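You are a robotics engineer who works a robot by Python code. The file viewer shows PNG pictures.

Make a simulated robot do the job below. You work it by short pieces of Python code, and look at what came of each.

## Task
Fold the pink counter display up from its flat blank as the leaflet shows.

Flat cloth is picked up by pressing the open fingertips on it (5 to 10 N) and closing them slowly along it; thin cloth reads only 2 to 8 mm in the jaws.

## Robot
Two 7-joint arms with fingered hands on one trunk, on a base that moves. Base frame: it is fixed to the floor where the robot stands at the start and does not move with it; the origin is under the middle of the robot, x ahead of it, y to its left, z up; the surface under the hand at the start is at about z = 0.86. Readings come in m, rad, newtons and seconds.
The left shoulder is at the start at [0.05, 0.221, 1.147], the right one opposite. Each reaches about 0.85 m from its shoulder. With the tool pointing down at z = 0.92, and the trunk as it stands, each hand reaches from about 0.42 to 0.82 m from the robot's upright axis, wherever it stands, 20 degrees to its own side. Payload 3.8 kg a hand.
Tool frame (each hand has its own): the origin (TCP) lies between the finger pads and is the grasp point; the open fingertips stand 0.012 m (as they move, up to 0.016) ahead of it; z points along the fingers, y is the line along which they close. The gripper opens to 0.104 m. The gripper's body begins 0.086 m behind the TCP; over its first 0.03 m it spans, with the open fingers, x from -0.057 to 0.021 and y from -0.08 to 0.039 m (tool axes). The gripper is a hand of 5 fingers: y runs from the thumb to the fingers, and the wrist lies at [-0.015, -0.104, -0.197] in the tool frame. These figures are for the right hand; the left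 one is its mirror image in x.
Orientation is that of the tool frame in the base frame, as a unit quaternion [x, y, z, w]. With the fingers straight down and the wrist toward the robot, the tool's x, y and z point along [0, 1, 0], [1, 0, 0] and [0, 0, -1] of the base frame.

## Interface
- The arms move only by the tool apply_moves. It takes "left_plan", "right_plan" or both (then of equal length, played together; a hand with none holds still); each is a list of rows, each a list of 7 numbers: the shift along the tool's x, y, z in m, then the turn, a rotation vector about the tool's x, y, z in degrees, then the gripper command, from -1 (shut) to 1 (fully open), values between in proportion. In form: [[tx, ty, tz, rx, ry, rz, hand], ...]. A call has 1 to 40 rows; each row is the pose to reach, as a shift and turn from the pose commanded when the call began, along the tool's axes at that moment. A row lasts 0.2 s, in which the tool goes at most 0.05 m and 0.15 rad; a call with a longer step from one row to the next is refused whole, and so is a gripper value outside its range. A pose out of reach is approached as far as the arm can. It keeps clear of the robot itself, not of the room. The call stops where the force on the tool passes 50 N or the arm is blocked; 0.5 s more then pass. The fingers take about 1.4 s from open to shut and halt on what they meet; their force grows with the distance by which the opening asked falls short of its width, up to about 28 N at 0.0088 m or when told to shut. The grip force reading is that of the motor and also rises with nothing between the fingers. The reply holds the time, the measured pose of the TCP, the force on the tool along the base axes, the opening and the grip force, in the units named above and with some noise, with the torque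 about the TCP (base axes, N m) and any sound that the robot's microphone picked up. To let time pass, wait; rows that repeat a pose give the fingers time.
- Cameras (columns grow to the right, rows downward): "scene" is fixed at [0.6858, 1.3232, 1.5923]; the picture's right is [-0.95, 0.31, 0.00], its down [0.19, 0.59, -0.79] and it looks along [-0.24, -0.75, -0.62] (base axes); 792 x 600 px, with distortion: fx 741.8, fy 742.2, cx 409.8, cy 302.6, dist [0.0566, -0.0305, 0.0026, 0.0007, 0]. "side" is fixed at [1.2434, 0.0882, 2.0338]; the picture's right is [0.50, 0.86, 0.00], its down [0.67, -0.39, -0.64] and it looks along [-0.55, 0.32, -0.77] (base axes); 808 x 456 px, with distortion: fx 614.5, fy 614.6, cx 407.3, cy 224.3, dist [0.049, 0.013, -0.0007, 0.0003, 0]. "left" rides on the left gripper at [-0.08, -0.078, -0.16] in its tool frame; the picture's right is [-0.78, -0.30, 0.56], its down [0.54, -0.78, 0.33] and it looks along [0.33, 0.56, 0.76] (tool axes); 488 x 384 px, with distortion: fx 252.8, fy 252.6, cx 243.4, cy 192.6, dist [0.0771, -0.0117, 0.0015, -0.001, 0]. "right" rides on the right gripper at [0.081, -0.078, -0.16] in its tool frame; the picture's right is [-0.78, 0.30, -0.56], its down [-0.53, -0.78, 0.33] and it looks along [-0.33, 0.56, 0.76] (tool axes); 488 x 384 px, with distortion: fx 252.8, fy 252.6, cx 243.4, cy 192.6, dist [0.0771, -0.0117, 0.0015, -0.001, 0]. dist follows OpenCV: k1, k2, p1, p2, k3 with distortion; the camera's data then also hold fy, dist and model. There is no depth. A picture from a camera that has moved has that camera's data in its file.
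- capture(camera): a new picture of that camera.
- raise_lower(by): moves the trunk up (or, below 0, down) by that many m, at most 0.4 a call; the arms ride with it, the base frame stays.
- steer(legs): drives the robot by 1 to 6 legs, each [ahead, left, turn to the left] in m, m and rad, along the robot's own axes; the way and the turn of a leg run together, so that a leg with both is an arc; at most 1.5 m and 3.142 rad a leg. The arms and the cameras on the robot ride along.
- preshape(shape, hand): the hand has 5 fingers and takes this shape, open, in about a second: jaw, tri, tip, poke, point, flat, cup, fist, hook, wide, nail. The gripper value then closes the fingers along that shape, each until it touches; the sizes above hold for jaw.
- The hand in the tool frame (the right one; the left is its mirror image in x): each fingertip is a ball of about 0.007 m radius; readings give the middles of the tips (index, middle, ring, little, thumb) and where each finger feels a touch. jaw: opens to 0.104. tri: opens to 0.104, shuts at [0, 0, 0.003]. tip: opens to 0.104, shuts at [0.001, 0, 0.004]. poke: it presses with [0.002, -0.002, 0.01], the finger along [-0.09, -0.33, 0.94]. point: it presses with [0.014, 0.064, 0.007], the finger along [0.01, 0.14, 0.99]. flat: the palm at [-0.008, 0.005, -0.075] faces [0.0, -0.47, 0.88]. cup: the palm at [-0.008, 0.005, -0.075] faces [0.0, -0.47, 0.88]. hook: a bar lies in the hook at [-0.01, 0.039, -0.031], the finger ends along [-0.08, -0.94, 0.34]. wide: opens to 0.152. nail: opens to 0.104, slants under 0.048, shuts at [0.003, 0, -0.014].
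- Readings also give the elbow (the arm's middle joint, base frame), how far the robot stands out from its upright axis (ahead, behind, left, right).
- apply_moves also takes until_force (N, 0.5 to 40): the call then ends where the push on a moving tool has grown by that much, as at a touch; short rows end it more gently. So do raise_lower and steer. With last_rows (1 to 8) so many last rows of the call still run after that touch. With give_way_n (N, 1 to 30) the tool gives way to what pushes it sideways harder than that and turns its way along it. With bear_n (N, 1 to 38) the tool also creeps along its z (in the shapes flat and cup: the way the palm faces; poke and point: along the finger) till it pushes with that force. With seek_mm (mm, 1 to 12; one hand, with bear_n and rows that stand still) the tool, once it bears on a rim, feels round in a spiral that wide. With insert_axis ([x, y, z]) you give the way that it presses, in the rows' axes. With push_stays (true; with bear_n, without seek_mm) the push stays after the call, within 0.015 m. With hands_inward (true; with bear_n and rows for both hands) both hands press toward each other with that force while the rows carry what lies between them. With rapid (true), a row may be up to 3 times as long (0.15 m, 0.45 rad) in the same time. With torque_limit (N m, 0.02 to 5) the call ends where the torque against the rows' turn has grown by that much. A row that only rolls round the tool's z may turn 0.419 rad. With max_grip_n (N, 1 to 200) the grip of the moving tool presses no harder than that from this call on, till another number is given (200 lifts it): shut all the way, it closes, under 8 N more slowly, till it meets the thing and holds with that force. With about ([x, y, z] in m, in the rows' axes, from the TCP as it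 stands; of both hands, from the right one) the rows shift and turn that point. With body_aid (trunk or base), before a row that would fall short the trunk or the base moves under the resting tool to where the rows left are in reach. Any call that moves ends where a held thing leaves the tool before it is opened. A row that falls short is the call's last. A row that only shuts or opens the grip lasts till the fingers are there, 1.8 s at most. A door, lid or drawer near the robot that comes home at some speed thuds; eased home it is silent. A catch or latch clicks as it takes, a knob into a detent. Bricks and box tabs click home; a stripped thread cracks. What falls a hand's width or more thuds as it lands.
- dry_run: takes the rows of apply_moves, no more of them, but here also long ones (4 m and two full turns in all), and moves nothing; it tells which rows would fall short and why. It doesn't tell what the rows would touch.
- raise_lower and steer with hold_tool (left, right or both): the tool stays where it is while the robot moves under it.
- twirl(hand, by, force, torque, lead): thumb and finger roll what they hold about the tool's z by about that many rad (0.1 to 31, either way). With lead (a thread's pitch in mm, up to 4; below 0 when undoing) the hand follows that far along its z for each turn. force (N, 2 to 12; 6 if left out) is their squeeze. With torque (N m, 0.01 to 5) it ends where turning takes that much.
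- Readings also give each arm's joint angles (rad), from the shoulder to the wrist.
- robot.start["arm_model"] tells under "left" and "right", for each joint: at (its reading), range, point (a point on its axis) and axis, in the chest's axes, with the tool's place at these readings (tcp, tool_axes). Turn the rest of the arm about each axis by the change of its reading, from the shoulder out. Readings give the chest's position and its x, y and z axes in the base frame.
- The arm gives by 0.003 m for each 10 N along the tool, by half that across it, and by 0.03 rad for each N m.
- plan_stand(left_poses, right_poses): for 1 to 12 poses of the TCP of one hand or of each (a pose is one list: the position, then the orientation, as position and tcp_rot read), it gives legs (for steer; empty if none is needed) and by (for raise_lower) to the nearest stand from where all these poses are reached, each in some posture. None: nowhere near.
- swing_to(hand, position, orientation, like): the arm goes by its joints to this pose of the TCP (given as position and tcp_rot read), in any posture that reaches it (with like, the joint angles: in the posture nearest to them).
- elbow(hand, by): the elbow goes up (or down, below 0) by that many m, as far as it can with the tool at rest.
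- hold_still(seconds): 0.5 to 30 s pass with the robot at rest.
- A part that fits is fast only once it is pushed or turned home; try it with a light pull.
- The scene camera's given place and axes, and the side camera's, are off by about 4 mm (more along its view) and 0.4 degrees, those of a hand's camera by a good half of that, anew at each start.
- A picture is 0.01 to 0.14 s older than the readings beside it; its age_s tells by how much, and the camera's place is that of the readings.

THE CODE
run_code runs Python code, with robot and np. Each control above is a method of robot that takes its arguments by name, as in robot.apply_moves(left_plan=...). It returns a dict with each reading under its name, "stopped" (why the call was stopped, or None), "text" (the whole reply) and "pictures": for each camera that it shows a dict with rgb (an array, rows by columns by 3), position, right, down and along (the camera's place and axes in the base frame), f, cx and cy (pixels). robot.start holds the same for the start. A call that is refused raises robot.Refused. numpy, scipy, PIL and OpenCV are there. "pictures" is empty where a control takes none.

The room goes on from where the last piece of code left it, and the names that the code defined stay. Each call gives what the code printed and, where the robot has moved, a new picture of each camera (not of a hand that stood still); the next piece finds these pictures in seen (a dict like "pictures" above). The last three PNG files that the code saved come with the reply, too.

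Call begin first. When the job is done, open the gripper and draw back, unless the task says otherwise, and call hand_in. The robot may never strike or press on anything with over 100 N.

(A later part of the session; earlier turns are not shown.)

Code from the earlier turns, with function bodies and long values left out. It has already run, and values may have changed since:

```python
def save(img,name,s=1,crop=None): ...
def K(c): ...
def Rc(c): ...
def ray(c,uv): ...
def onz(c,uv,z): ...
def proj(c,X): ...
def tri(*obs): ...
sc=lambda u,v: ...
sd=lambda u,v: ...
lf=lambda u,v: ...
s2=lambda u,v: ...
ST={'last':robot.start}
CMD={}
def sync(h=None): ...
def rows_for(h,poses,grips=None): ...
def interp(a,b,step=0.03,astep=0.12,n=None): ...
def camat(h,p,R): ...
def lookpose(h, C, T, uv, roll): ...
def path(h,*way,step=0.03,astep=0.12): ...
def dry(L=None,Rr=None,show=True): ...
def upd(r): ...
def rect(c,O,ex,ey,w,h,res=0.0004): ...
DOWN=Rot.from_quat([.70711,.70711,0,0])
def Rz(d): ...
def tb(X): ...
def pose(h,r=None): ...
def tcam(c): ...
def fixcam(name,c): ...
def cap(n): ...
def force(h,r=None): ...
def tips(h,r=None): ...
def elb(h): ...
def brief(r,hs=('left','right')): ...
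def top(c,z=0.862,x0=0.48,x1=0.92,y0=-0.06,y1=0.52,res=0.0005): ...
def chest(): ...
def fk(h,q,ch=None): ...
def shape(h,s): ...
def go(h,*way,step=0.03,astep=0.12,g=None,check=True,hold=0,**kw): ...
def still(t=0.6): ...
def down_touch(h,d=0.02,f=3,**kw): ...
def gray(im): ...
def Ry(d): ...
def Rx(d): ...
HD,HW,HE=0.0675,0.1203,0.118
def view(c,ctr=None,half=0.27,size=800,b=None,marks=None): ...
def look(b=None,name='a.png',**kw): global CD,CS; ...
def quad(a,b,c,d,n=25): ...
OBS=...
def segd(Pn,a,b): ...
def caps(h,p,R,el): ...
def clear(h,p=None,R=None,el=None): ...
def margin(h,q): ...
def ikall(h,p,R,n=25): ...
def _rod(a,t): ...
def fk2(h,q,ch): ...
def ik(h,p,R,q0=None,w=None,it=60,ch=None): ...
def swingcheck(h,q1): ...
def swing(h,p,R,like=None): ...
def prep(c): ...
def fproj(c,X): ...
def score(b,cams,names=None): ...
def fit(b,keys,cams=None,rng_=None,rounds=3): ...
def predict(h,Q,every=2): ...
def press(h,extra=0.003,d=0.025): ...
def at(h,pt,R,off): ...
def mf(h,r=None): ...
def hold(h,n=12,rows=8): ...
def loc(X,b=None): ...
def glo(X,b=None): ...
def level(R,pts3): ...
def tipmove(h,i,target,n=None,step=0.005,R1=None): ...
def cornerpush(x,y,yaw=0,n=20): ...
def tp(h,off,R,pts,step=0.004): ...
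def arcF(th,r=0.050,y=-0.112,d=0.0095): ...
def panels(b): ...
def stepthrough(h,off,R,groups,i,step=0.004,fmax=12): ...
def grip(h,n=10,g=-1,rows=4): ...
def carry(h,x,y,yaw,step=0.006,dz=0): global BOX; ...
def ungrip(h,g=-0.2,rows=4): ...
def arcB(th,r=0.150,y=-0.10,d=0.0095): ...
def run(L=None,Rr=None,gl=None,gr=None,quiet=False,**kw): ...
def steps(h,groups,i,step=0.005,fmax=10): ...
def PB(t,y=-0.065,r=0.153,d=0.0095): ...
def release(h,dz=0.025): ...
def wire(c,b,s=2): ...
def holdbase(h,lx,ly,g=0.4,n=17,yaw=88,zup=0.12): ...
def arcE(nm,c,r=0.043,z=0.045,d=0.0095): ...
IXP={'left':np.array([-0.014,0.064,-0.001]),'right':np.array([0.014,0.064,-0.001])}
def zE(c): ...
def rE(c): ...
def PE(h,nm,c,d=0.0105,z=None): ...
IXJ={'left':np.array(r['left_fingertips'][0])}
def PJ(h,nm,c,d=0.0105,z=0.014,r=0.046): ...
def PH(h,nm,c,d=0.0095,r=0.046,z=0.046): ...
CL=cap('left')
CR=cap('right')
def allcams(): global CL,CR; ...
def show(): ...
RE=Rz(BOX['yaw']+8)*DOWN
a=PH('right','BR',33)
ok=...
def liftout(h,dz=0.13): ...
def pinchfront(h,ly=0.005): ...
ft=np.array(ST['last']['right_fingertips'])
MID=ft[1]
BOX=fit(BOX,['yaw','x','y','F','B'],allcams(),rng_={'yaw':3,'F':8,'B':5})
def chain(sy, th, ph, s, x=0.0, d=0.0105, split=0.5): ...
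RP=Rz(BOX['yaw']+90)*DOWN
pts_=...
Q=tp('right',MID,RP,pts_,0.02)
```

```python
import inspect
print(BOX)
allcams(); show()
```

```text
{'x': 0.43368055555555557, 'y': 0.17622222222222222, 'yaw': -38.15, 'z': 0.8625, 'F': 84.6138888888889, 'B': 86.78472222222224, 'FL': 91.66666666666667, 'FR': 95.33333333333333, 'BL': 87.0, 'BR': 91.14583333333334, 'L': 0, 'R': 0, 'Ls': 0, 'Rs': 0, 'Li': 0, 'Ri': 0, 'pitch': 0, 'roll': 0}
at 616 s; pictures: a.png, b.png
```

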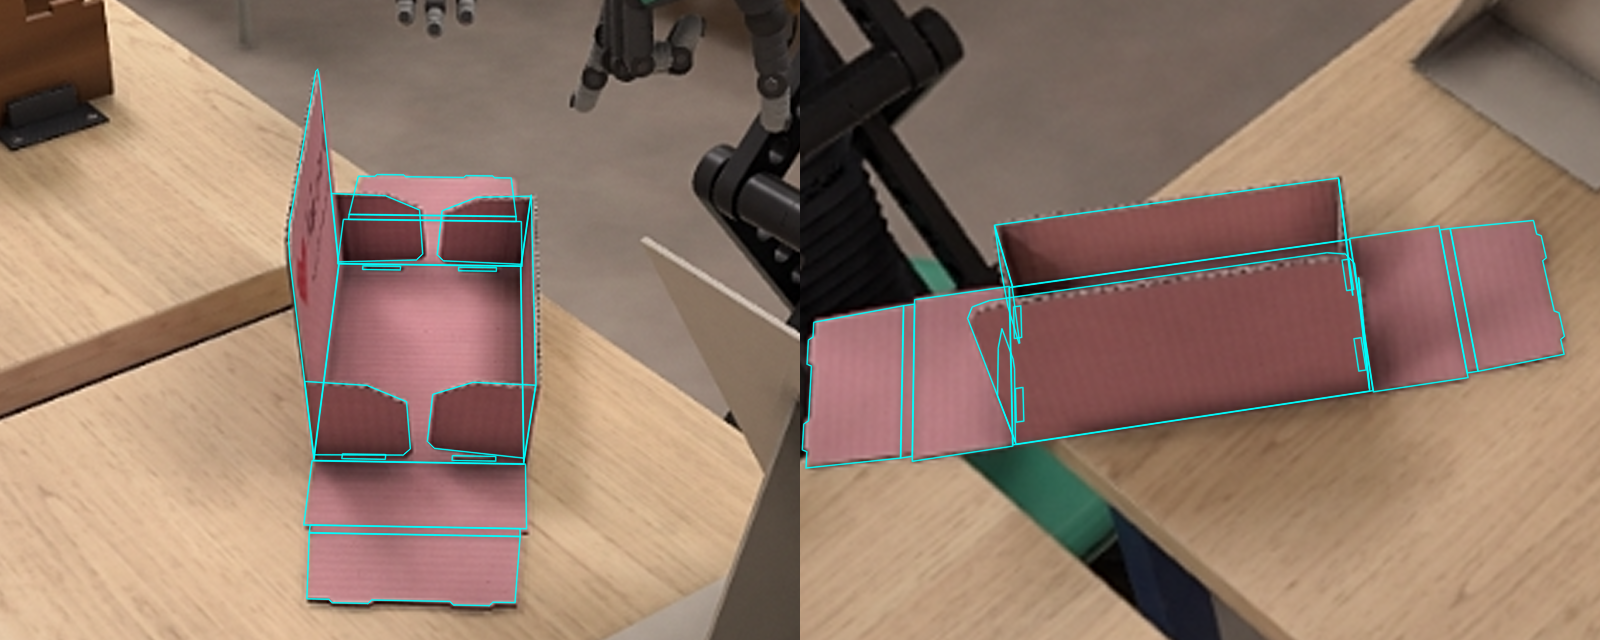

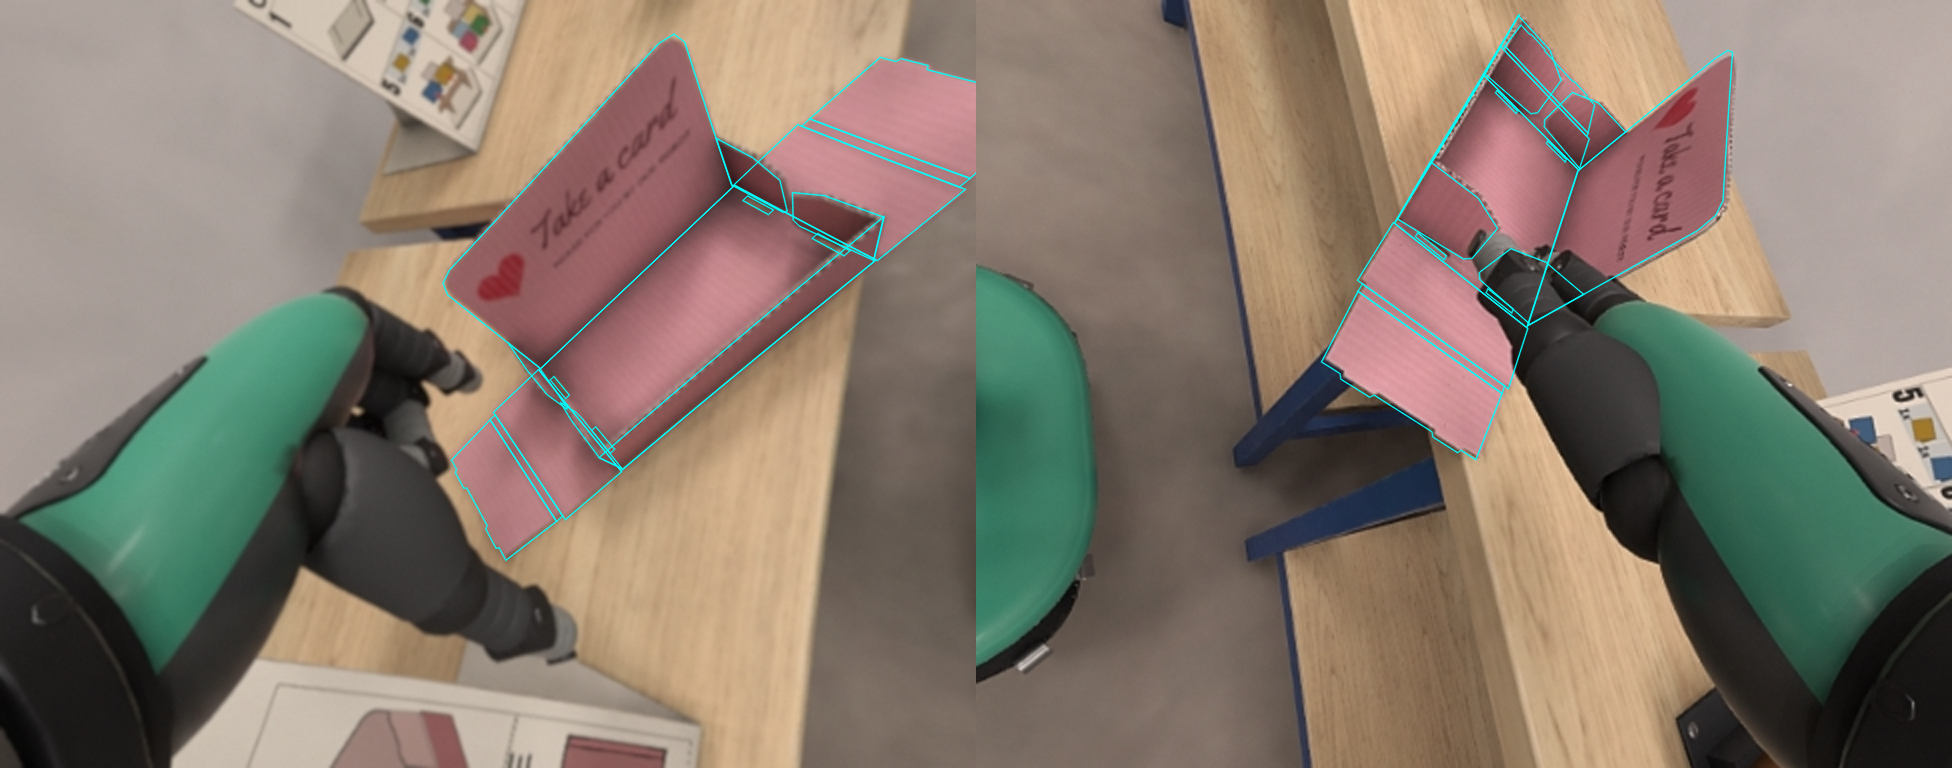

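```python
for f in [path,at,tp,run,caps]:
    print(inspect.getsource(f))
print(OBS)
print(MID, IXJ, IXP)
for p in pts_: print(np.round(p,3), np.round(loc(p),3))
print(tips('right'), pose('right')[0]); print(tips('left'))
print(ST['last'].keys())
```

```text
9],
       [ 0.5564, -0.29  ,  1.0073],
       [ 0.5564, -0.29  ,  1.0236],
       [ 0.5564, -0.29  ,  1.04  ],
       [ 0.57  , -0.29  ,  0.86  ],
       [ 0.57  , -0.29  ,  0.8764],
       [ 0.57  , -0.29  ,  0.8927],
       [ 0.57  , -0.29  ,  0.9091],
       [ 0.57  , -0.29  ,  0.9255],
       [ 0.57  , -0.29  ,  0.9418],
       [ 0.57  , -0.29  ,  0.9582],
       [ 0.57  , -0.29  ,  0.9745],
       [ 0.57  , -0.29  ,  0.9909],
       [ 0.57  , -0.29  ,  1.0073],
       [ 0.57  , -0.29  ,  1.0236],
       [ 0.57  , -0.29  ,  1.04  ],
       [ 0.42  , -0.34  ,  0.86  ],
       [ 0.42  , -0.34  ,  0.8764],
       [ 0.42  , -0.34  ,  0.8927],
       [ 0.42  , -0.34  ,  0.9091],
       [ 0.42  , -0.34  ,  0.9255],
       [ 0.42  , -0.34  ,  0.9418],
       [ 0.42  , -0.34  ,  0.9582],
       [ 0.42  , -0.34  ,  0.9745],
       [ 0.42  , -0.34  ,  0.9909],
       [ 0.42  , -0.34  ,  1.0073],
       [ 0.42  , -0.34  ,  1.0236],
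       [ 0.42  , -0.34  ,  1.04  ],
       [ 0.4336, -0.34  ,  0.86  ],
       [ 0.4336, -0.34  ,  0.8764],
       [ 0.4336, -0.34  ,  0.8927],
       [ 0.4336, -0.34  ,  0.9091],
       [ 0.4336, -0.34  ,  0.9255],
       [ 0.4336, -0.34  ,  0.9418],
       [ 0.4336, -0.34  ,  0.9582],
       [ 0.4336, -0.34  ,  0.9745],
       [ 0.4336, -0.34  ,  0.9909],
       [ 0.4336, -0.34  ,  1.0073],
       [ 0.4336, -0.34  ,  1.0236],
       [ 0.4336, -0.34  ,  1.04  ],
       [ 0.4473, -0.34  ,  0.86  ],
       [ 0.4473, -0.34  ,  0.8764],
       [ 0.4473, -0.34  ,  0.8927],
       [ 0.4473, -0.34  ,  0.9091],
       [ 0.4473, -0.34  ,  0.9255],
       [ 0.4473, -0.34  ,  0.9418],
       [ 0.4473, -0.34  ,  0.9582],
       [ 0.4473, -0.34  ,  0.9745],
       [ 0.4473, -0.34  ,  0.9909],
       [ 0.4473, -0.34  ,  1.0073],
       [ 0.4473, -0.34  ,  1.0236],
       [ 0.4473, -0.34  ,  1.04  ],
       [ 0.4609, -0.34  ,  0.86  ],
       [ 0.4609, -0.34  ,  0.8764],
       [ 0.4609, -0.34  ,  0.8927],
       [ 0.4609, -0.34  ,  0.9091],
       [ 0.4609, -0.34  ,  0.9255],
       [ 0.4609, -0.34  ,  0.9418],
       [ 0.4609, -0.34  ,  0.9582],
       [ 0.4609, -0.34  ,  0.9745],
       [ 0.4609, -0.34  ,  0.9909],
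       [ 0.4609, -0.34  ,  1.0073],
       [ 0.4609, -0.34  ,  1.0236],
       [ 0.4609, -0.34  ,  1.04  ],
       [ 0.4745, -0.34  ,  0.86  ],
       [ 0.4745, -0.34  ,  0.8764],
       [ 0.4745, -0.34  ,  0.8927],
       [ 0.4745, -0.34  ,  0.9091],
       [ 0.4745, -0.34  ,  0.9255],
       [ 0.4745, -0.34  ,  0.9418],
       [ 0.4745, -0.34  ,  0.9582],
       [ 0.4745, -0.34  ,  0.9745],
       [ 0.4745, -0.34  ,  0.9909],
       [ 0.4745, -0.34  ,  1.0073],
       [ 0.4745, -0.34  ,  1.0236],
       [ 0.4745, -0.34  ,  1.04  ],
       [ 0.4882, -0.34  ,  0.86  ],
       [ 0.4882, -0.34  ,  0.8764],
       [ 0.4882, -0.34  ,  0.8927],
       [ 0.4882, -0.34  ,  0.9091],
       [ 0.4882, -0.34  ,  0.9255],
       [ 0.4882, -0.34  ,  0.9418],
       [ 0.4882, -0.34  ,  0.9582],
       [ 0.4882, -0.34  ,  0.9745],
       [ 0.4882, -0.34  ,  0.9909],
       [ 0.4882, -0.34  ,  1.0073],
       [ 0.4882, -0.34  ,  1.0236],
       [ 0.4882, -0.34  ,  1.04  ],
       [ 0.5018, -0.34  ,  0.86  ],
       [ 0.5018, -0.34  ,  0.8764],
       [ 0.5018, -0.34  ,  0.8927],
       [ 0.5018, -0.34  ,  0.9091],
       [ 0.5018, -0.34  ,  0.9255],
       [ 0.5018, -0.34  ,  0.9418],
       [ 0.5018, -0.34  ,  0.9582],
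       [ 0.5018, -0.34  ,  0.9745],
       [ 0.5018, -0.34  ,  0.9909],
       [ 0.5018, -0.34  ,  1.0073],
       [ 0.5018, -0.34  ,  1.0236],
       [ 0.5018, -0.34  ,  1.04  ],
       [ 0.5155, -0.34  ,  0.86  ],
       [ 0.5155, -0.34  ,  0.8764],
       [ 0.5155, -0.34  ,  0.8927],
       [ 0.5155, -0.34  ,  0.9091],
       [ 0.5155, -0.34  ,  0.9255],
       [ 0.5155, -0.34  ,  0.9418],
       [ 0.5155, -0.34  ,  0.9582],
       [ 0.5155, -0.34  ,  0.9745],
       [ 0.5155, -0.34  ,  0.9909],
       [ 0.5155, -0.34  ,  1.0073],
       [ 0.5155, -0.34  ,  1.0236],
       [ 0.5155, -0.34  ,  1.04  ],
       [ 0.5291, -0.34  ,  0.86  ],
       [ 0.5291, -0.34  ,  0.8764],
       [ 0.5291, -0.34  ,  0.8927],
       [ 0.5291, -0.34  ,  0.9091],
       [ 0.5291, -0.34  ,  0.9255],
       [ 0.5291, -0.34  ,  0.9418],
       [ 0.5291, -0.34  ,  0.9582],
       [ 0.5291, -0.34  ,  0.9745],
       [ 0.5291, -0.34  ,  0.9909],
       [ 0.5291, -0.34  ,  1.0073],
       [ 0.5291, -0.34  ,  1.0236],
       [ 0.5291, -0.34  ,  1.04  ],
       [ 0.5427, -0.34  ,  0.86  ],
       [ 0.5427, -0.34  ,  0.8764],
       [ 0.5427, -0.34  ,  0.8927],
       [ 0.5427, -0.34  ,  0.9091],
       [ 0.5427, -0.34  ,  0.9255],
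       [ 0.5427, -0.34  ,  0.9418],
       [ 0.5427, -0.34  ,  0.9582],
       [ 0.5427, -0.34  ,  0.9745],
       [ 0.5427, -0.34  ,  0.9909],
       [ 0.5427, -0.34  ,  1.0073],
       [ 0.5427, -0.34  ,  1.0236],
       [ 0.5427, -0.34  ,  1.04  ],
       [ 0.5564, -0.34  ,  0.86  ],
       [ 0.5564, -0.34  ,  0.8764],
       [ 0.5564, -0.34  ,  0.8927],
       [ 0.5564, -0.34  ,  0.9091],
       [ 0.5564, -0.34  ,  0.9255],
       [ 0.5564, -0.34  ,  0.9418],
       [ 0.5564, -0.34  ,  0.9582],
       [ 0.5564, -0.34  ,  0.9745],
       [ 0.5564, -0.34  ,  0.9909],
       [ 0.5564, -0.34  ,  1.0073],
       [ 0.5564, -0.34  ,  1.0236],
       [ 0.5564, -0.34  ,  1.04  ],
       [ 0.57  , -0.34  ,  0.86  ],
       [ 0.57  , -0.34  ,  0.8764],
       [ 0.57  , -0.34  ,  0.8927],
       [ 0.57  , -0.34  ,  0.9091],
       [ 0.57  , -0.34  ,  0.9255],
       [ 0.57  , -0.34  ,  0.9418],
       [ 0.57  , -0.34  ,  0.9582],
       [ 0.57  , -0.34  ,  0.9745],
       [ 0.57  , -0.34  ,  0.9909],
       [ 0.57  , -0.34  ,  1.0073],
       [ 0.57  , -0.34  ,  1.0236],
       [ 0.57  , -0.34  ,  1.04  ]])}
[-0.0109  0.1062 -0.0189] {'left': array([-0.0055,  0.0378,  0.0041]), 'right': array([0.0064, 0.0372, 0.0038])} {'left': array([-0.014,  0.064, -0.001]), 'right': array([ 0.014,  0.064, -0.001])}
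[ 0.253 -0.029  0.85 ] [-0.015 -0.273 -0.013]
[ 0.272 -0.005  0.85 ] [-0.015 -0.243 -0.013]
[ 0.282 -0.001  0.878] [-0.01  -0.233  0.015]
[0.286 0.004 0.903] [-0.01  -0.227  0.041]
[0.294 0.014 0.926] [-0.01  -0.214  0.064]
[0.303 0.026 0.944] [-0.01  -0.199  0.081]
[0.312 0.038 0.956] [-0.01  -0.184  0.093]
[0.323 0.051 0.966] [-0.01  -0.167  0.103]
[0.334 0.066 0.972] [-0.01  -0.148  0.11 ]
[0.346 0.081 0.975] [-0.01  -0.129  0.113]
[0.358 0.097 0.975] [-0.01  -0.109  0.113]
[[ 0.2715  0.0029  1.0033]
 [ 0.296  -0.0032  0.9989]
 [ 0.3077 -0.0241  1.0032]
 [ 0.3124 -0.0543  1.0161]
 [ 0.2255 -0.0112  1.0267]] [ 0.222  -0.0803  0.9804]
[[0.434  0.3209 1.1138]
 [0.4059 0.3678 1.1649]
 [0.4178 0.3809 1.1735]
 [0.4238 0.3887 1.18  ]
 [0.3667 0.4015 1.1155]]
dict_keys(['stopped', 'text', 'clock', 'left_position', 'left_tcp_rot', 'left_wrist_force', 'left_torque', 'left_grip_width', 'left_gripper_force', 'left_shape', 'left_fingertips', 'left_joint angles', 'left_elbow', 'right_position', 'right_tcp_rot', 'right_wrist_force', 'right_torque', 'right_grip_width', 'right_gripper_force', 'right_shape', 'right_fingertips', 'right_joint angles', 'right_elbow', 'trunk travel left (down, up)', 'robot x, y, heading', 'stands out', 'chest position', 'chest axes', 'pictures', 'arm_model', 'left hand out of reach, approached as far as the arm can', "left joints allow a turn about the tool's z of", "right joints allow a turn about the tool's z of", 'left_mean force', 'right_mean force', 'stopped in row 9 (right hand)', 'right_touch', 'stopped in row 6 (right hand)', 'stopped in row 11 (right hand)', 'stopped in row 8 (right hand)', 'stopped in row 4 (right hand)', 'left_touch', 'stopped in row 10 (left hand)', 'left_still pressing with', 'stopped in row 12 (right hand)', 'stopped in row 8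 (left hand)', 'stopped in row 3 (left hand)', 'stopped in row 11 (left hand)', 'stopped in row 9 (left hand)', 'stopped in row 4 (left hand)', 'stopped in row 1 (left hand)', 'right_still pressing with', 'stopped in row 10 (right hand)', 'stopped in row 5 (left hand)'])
at 616 s; pictures: none, as the robot has not moved
```

```python
r=holdbase('left',-0.018,0.035,g=0.4,yaw=80,zup=0.13)
print(r['text'][:900]); print([loc(t).round(3) for t in tips('left')])
look(BOX)
```

```text
(array([ 1.16,  0.24, -1.12,  0.77,  1.66, -1.51, -1.66]), np.float64(0.0001), array([0.2 , 0.42, 1.14]), (np.float64(0.121), 'leaflet', 'fore'))
t=626.1 stop=None
 left p=[0.4407 0.213  0.8745] F=[ 1.4  3.8 17.6] w=0.078 elbow=[0.2  0.41 1.13]
  | left_mean force: [-0.57, 3.0, 15.47]
  | left_touch: [[-0.0029, 0.0482, 0.0113], -, -, -, [-0.0037, -0.0495, 0.0108]]
  | right_mean force: [0.09, 0.05, -0.02]
clock: 626.1
left_position: [0.3515, 0.3406, 0.8745]
left_tcp_rot: [0.996, -0.086, -0.001, 0.001]
left_wrist_force: [0.1, 4.0, 17.6]
left_mean force: [-0.57, 3.0, 15.47]
left_still pressing with: 17
left_torque: [-0.5, 0.15, -0.02]
left_grip_width: 0.078
left_gripper_force: 12.2
left_shape: tip
left_fingertips: [[0.0002, 0.0433, 0.0042], [0.0083, -0.0042, -0.0467], [0.0258, -0.0066, -0.0554], [0.0354, -0.0088, -0.0619], [-0.0006, -0.0442, 0.0042]]
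left_touch: [[-0.0029, 0.0482, 0.0113], -, -, -, [-0.0037, -0.0495, 0.0108]]
left_joint angles: [1.15, 0.206, -1.103, 0.702, 1.653, -1.508, -1.707]
left_elbow: [0.0611, 0.4486, 1.1318]
right_position: [0.2342, -0.0063, 0.9802]
right_tcp_rot: [0.171, 0.985, -0.001, 0.002]
right_wrist_force: [0.0, 0.8, 0.5]
right_mean force: [0.09, 0.05, -0.02]
right_torque: [0.0, 0.02, 0.03]
right_grip_width: 0.0001
right_gripper_force: 0.0
right_shape: flat
rig
[array([-0.01 , -0.009,  0.008]), array([-0.01 ,  0.039,  0.059]), array([0.007, 0.044, 0.067]), array([0.016, 0.048, 0.074]), array([-0.025,  0.077,  0.008])]
at 626 s; pictures: scene, left, side, a.png
```

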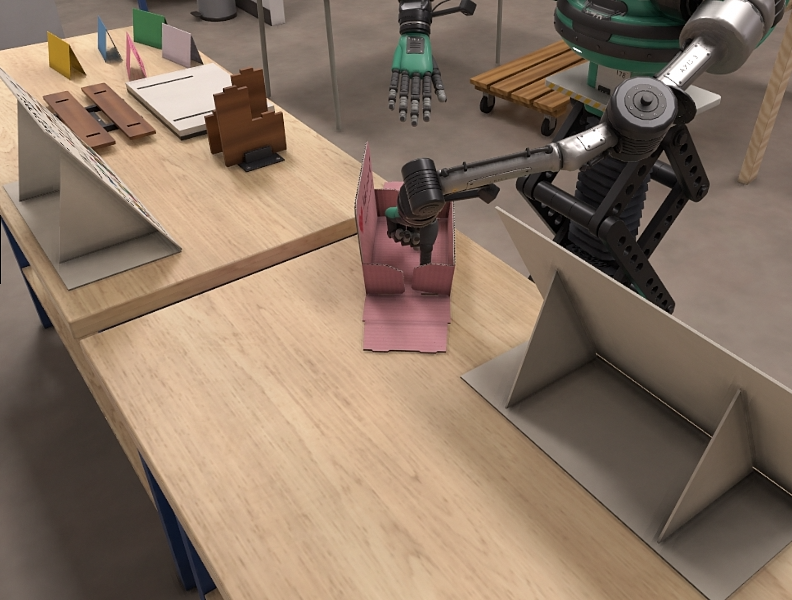

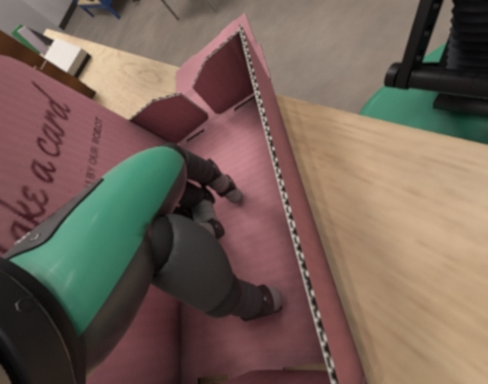

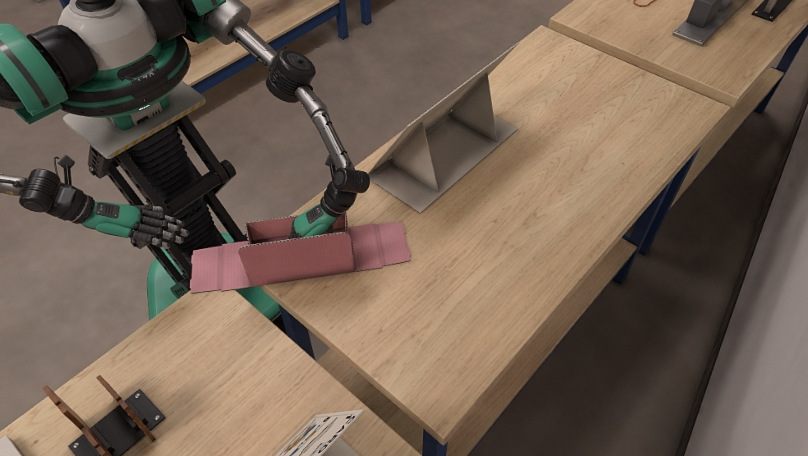

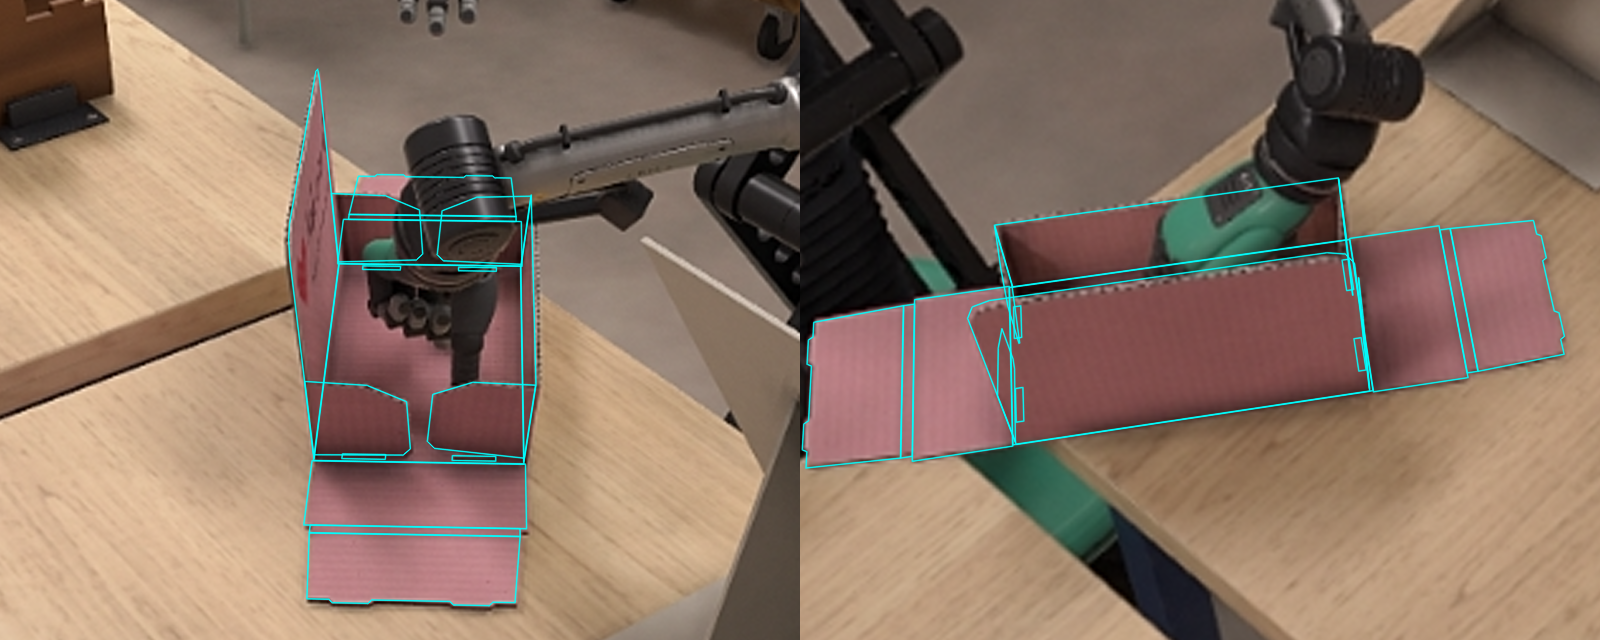

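```python
RP=Rz(BOX['yaw']+90)*DOWN
p0=chain(-1,0,0,0.082,-0.015,0.013)
go('right',at('right',p0+[0,0,0.06],RP,MID),quiet=True)
go('right',at('right',p0,RP,MID),step=0.01,hold=2,quiet=True)
print([loc(t).round(3) for t in tips('right')],mf('right'))
stepthrough('right',MID,RP,[[chain(-1,0,0,0.05,-0.015,0.013)],[chain(-1,10,8,0.04,-0.01)]],1)
look(BOX)
```

```text
! STOP stopped in row 3 (left hand): the held thing left the tool; the commanded pose is now the measured one
[array([-0.036, -0.285, -0.009]), array([-0.013, -0.275, -0.013]), array([ 0.009, -0.284, -0.009]), array([ 0.032, -0.305,  0.004]), array([-0.063, -0.325,  0.015])] [ 0.1 -0.1  0.2]
[-0.0142 -0.2442 -0.0142] [-0.6 -1.   0.1] [ 2.7  4.6 16.6] [] None []
[-0.0081 -0.2366  0.0102] [-0.3 -0.1 -0.6] [ 2.1  4.2 16.7] [[0.013, 0.093, -0.037], None, None, None, None] None []
at 637 s; pictures: scene, right, left, side, a.png
```

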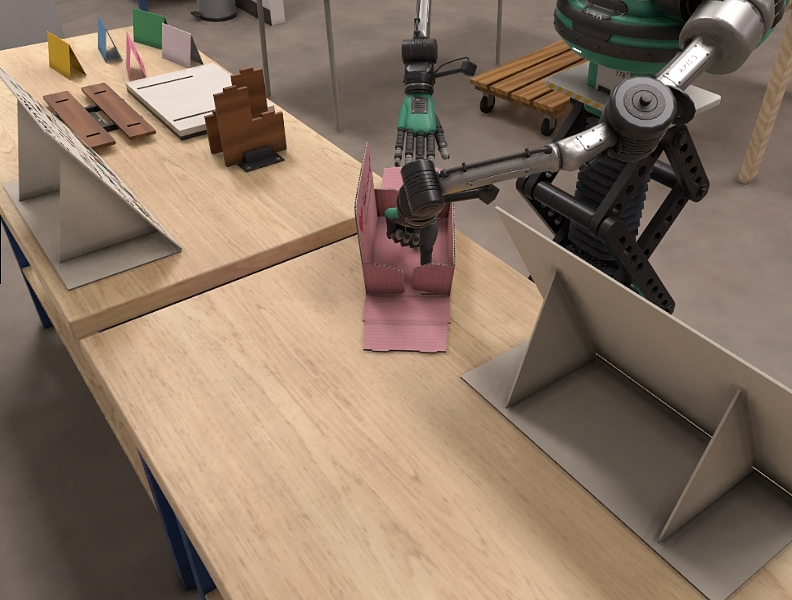

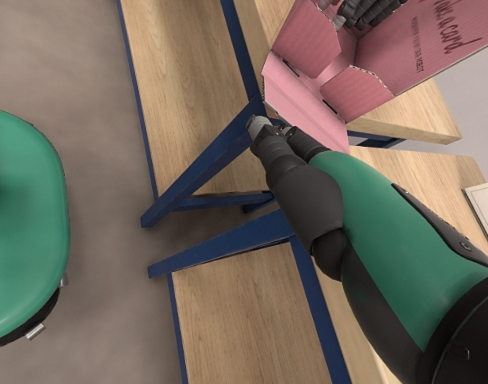

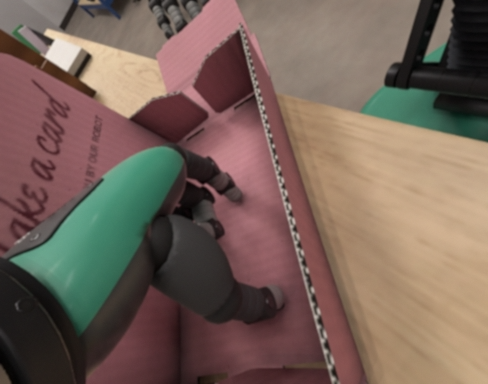

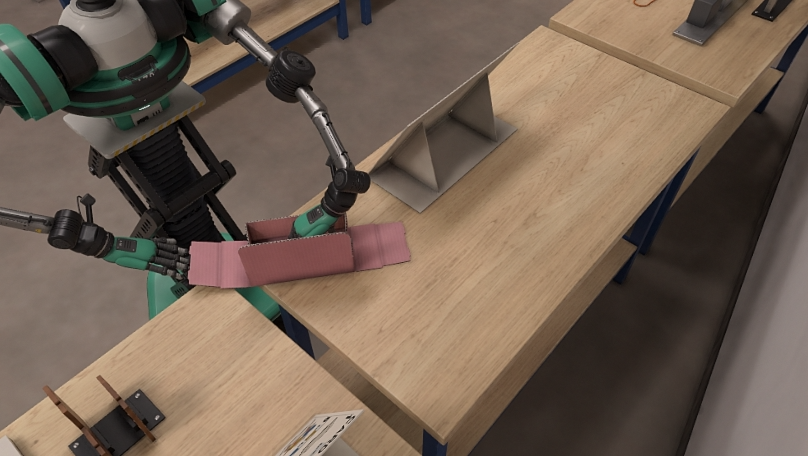

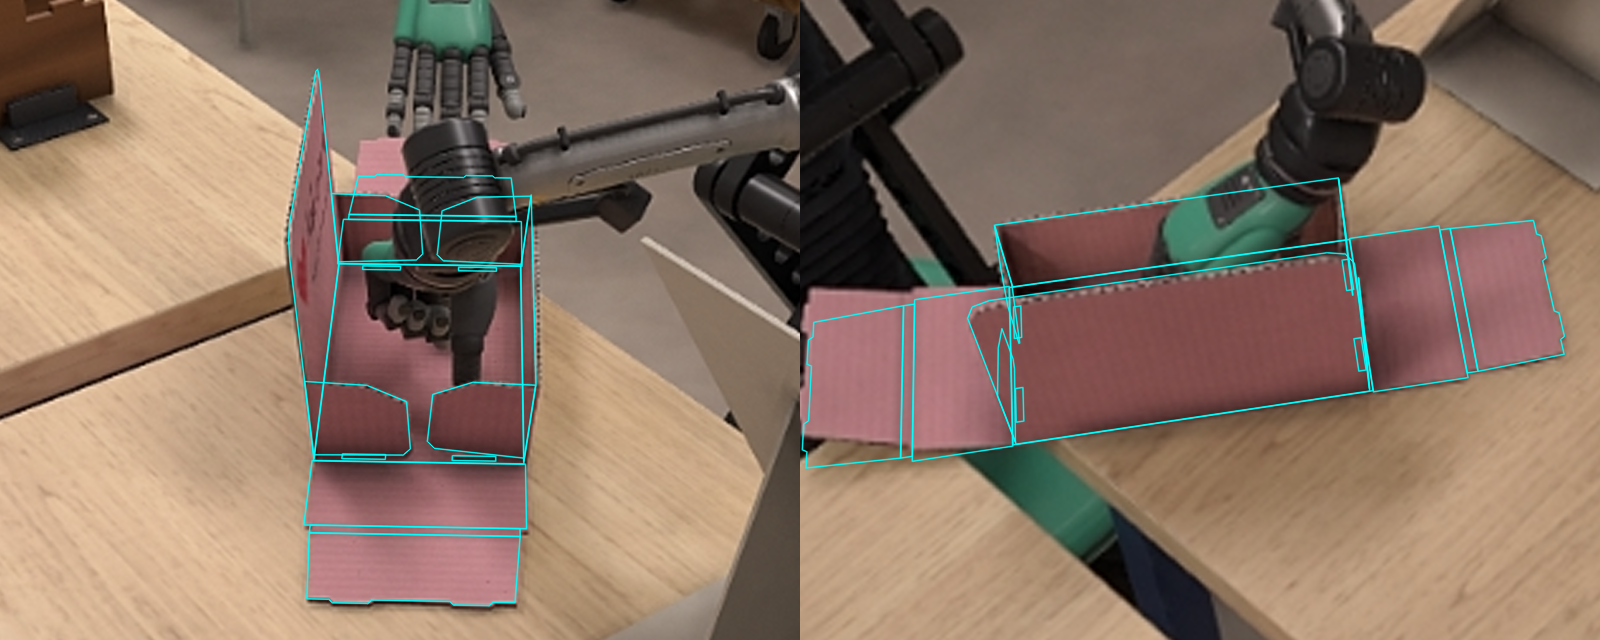

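```python
ok=stepthrough('right',MID,RP,[[chain(-1,t,min(0.8*t,28),s,-0.008) for t,s in g] for g in ([(20,0.035),(30,0.03)],[(40,0.03),(50,0.03)],[(60,0.03)])],1)
allcams();BOX=fit({**BOX,'R':60,'Rs':10,'Ri':10},['R','Rs','Ri'],cams=[CS,CD,CL,CR]);show()
```

```text
[-0.0065 -0.2126  0.0525] [-0.7 -0.7 -0.4] [ 1.6  5.  17.5] [[0.012, 0.093, -0.043], None, None, None, None] None []
[-0.008  -0.1828  0.0858] [-0.6 -0.9 -0.2] [ 2.7  3.1 16.5] [None, [-0.01, 0.113, -0.024], None, None, None] None []
[-0.0061 -0.1687  0.0954] [-0.3 -0.5 -0.6] [ 1.6  3.5 16.7] [None, [-0.01, 0.115, -0.019], None, None, None] None []
{'R': 59.5, 'Rs': 11.4, 'Ri': 8.3}
at 647 s; pictures: scene, right, left, side, a.png, b.png
```

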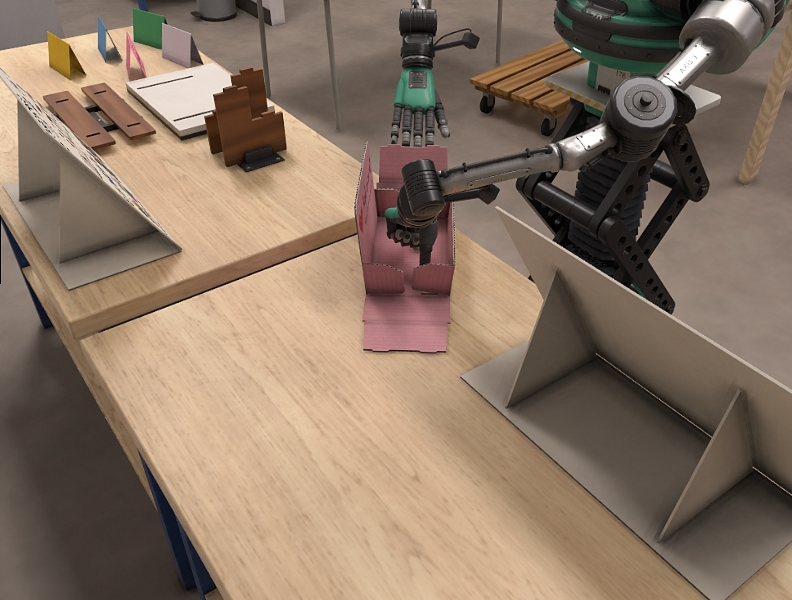

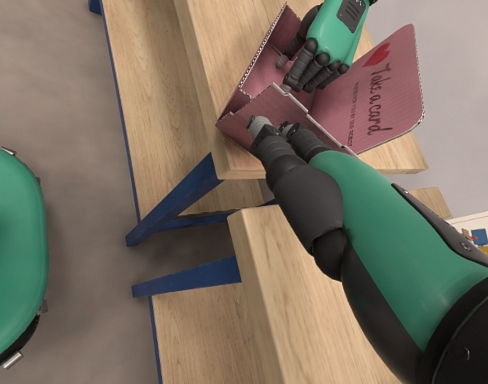

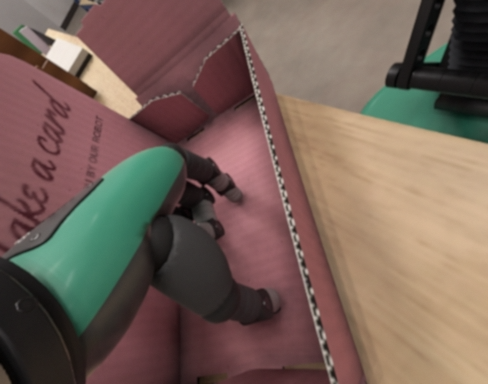

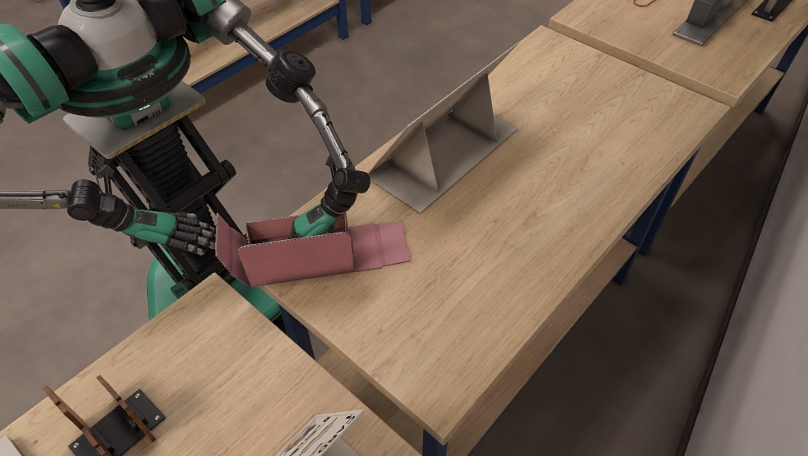

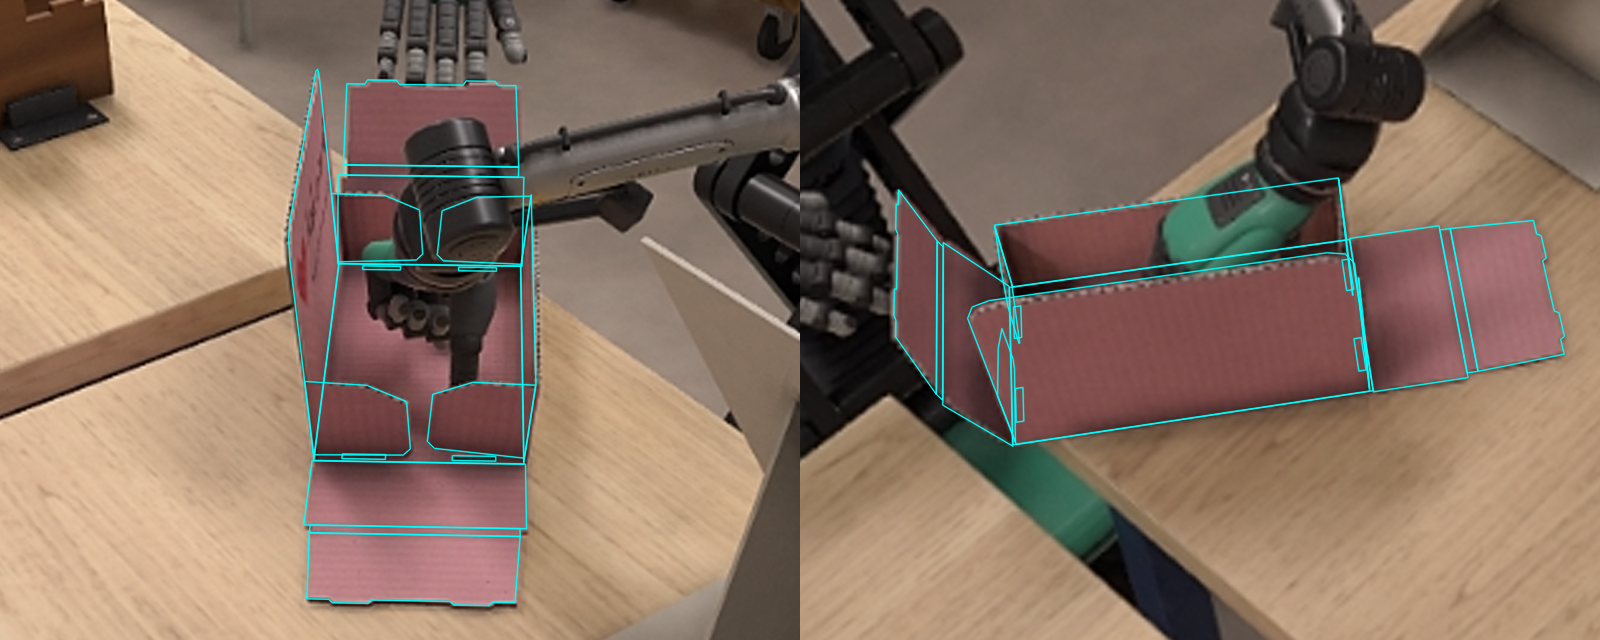

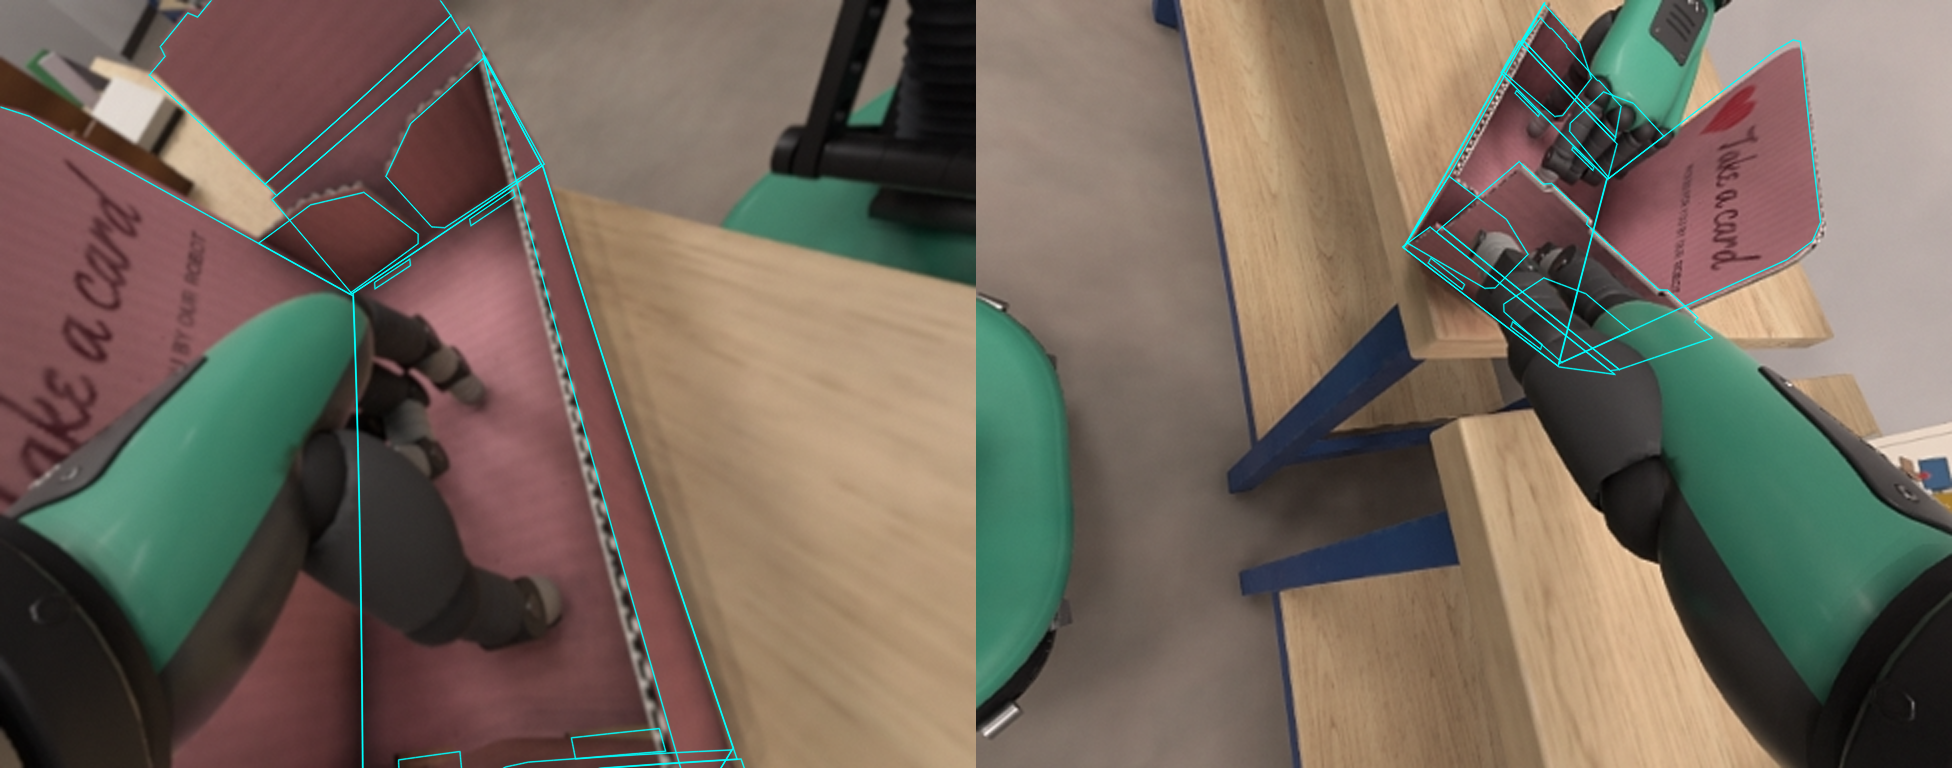

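```python
ok=stepthrough('right',MID,RP,[[chain(-1,t,ph,s,-0.008) for t,ph,s in g] for g in ([(70,22,0.025),(78,20,0.02)],[(85,18,0.015)],[(90,18,0.012)],[(93,18,0.012)])],1,fmax=6)
allcams();BOX=fit({**BOX,'R':88,'Rs':10,'Ri':10},['R','Rs','Ri'],cams=[CS,CD,CL,CR]);show()
```

```text
[-0.0064 -0.1444  0.0929] [-0.7 -0.5  0.4] [ 2.1  2.8 16.6] [None, [-0.01, 0.114, -0.018], None, None, None] None []
[-0.0069 -0.1351  0.0883] [-0.5 -0.8  0.1] [ 1.2  2.6 17.1] [None, [-0.01, 0.114, -0.019], None, None, None] None []
[-0.0054 -0.1279  0.0889] [-0.6 -0.9  0.1] [ 0.8  2.3 16.5] [None, [-0.01, 0.113, -0.018], None, None, None] None []
[-0.0071 -0.1247  0.0865] [-0.6 -1.2 -0.2] [ 0.9  3.5 16.6] [None, [-0.01, 0.114, -0.018], None, None, None] None []
{'R': 88.0, 'Rs': 11.7, 'Ri': 9.7}
at 653 s; pictures: scene, right, side, a.png, b.png
```

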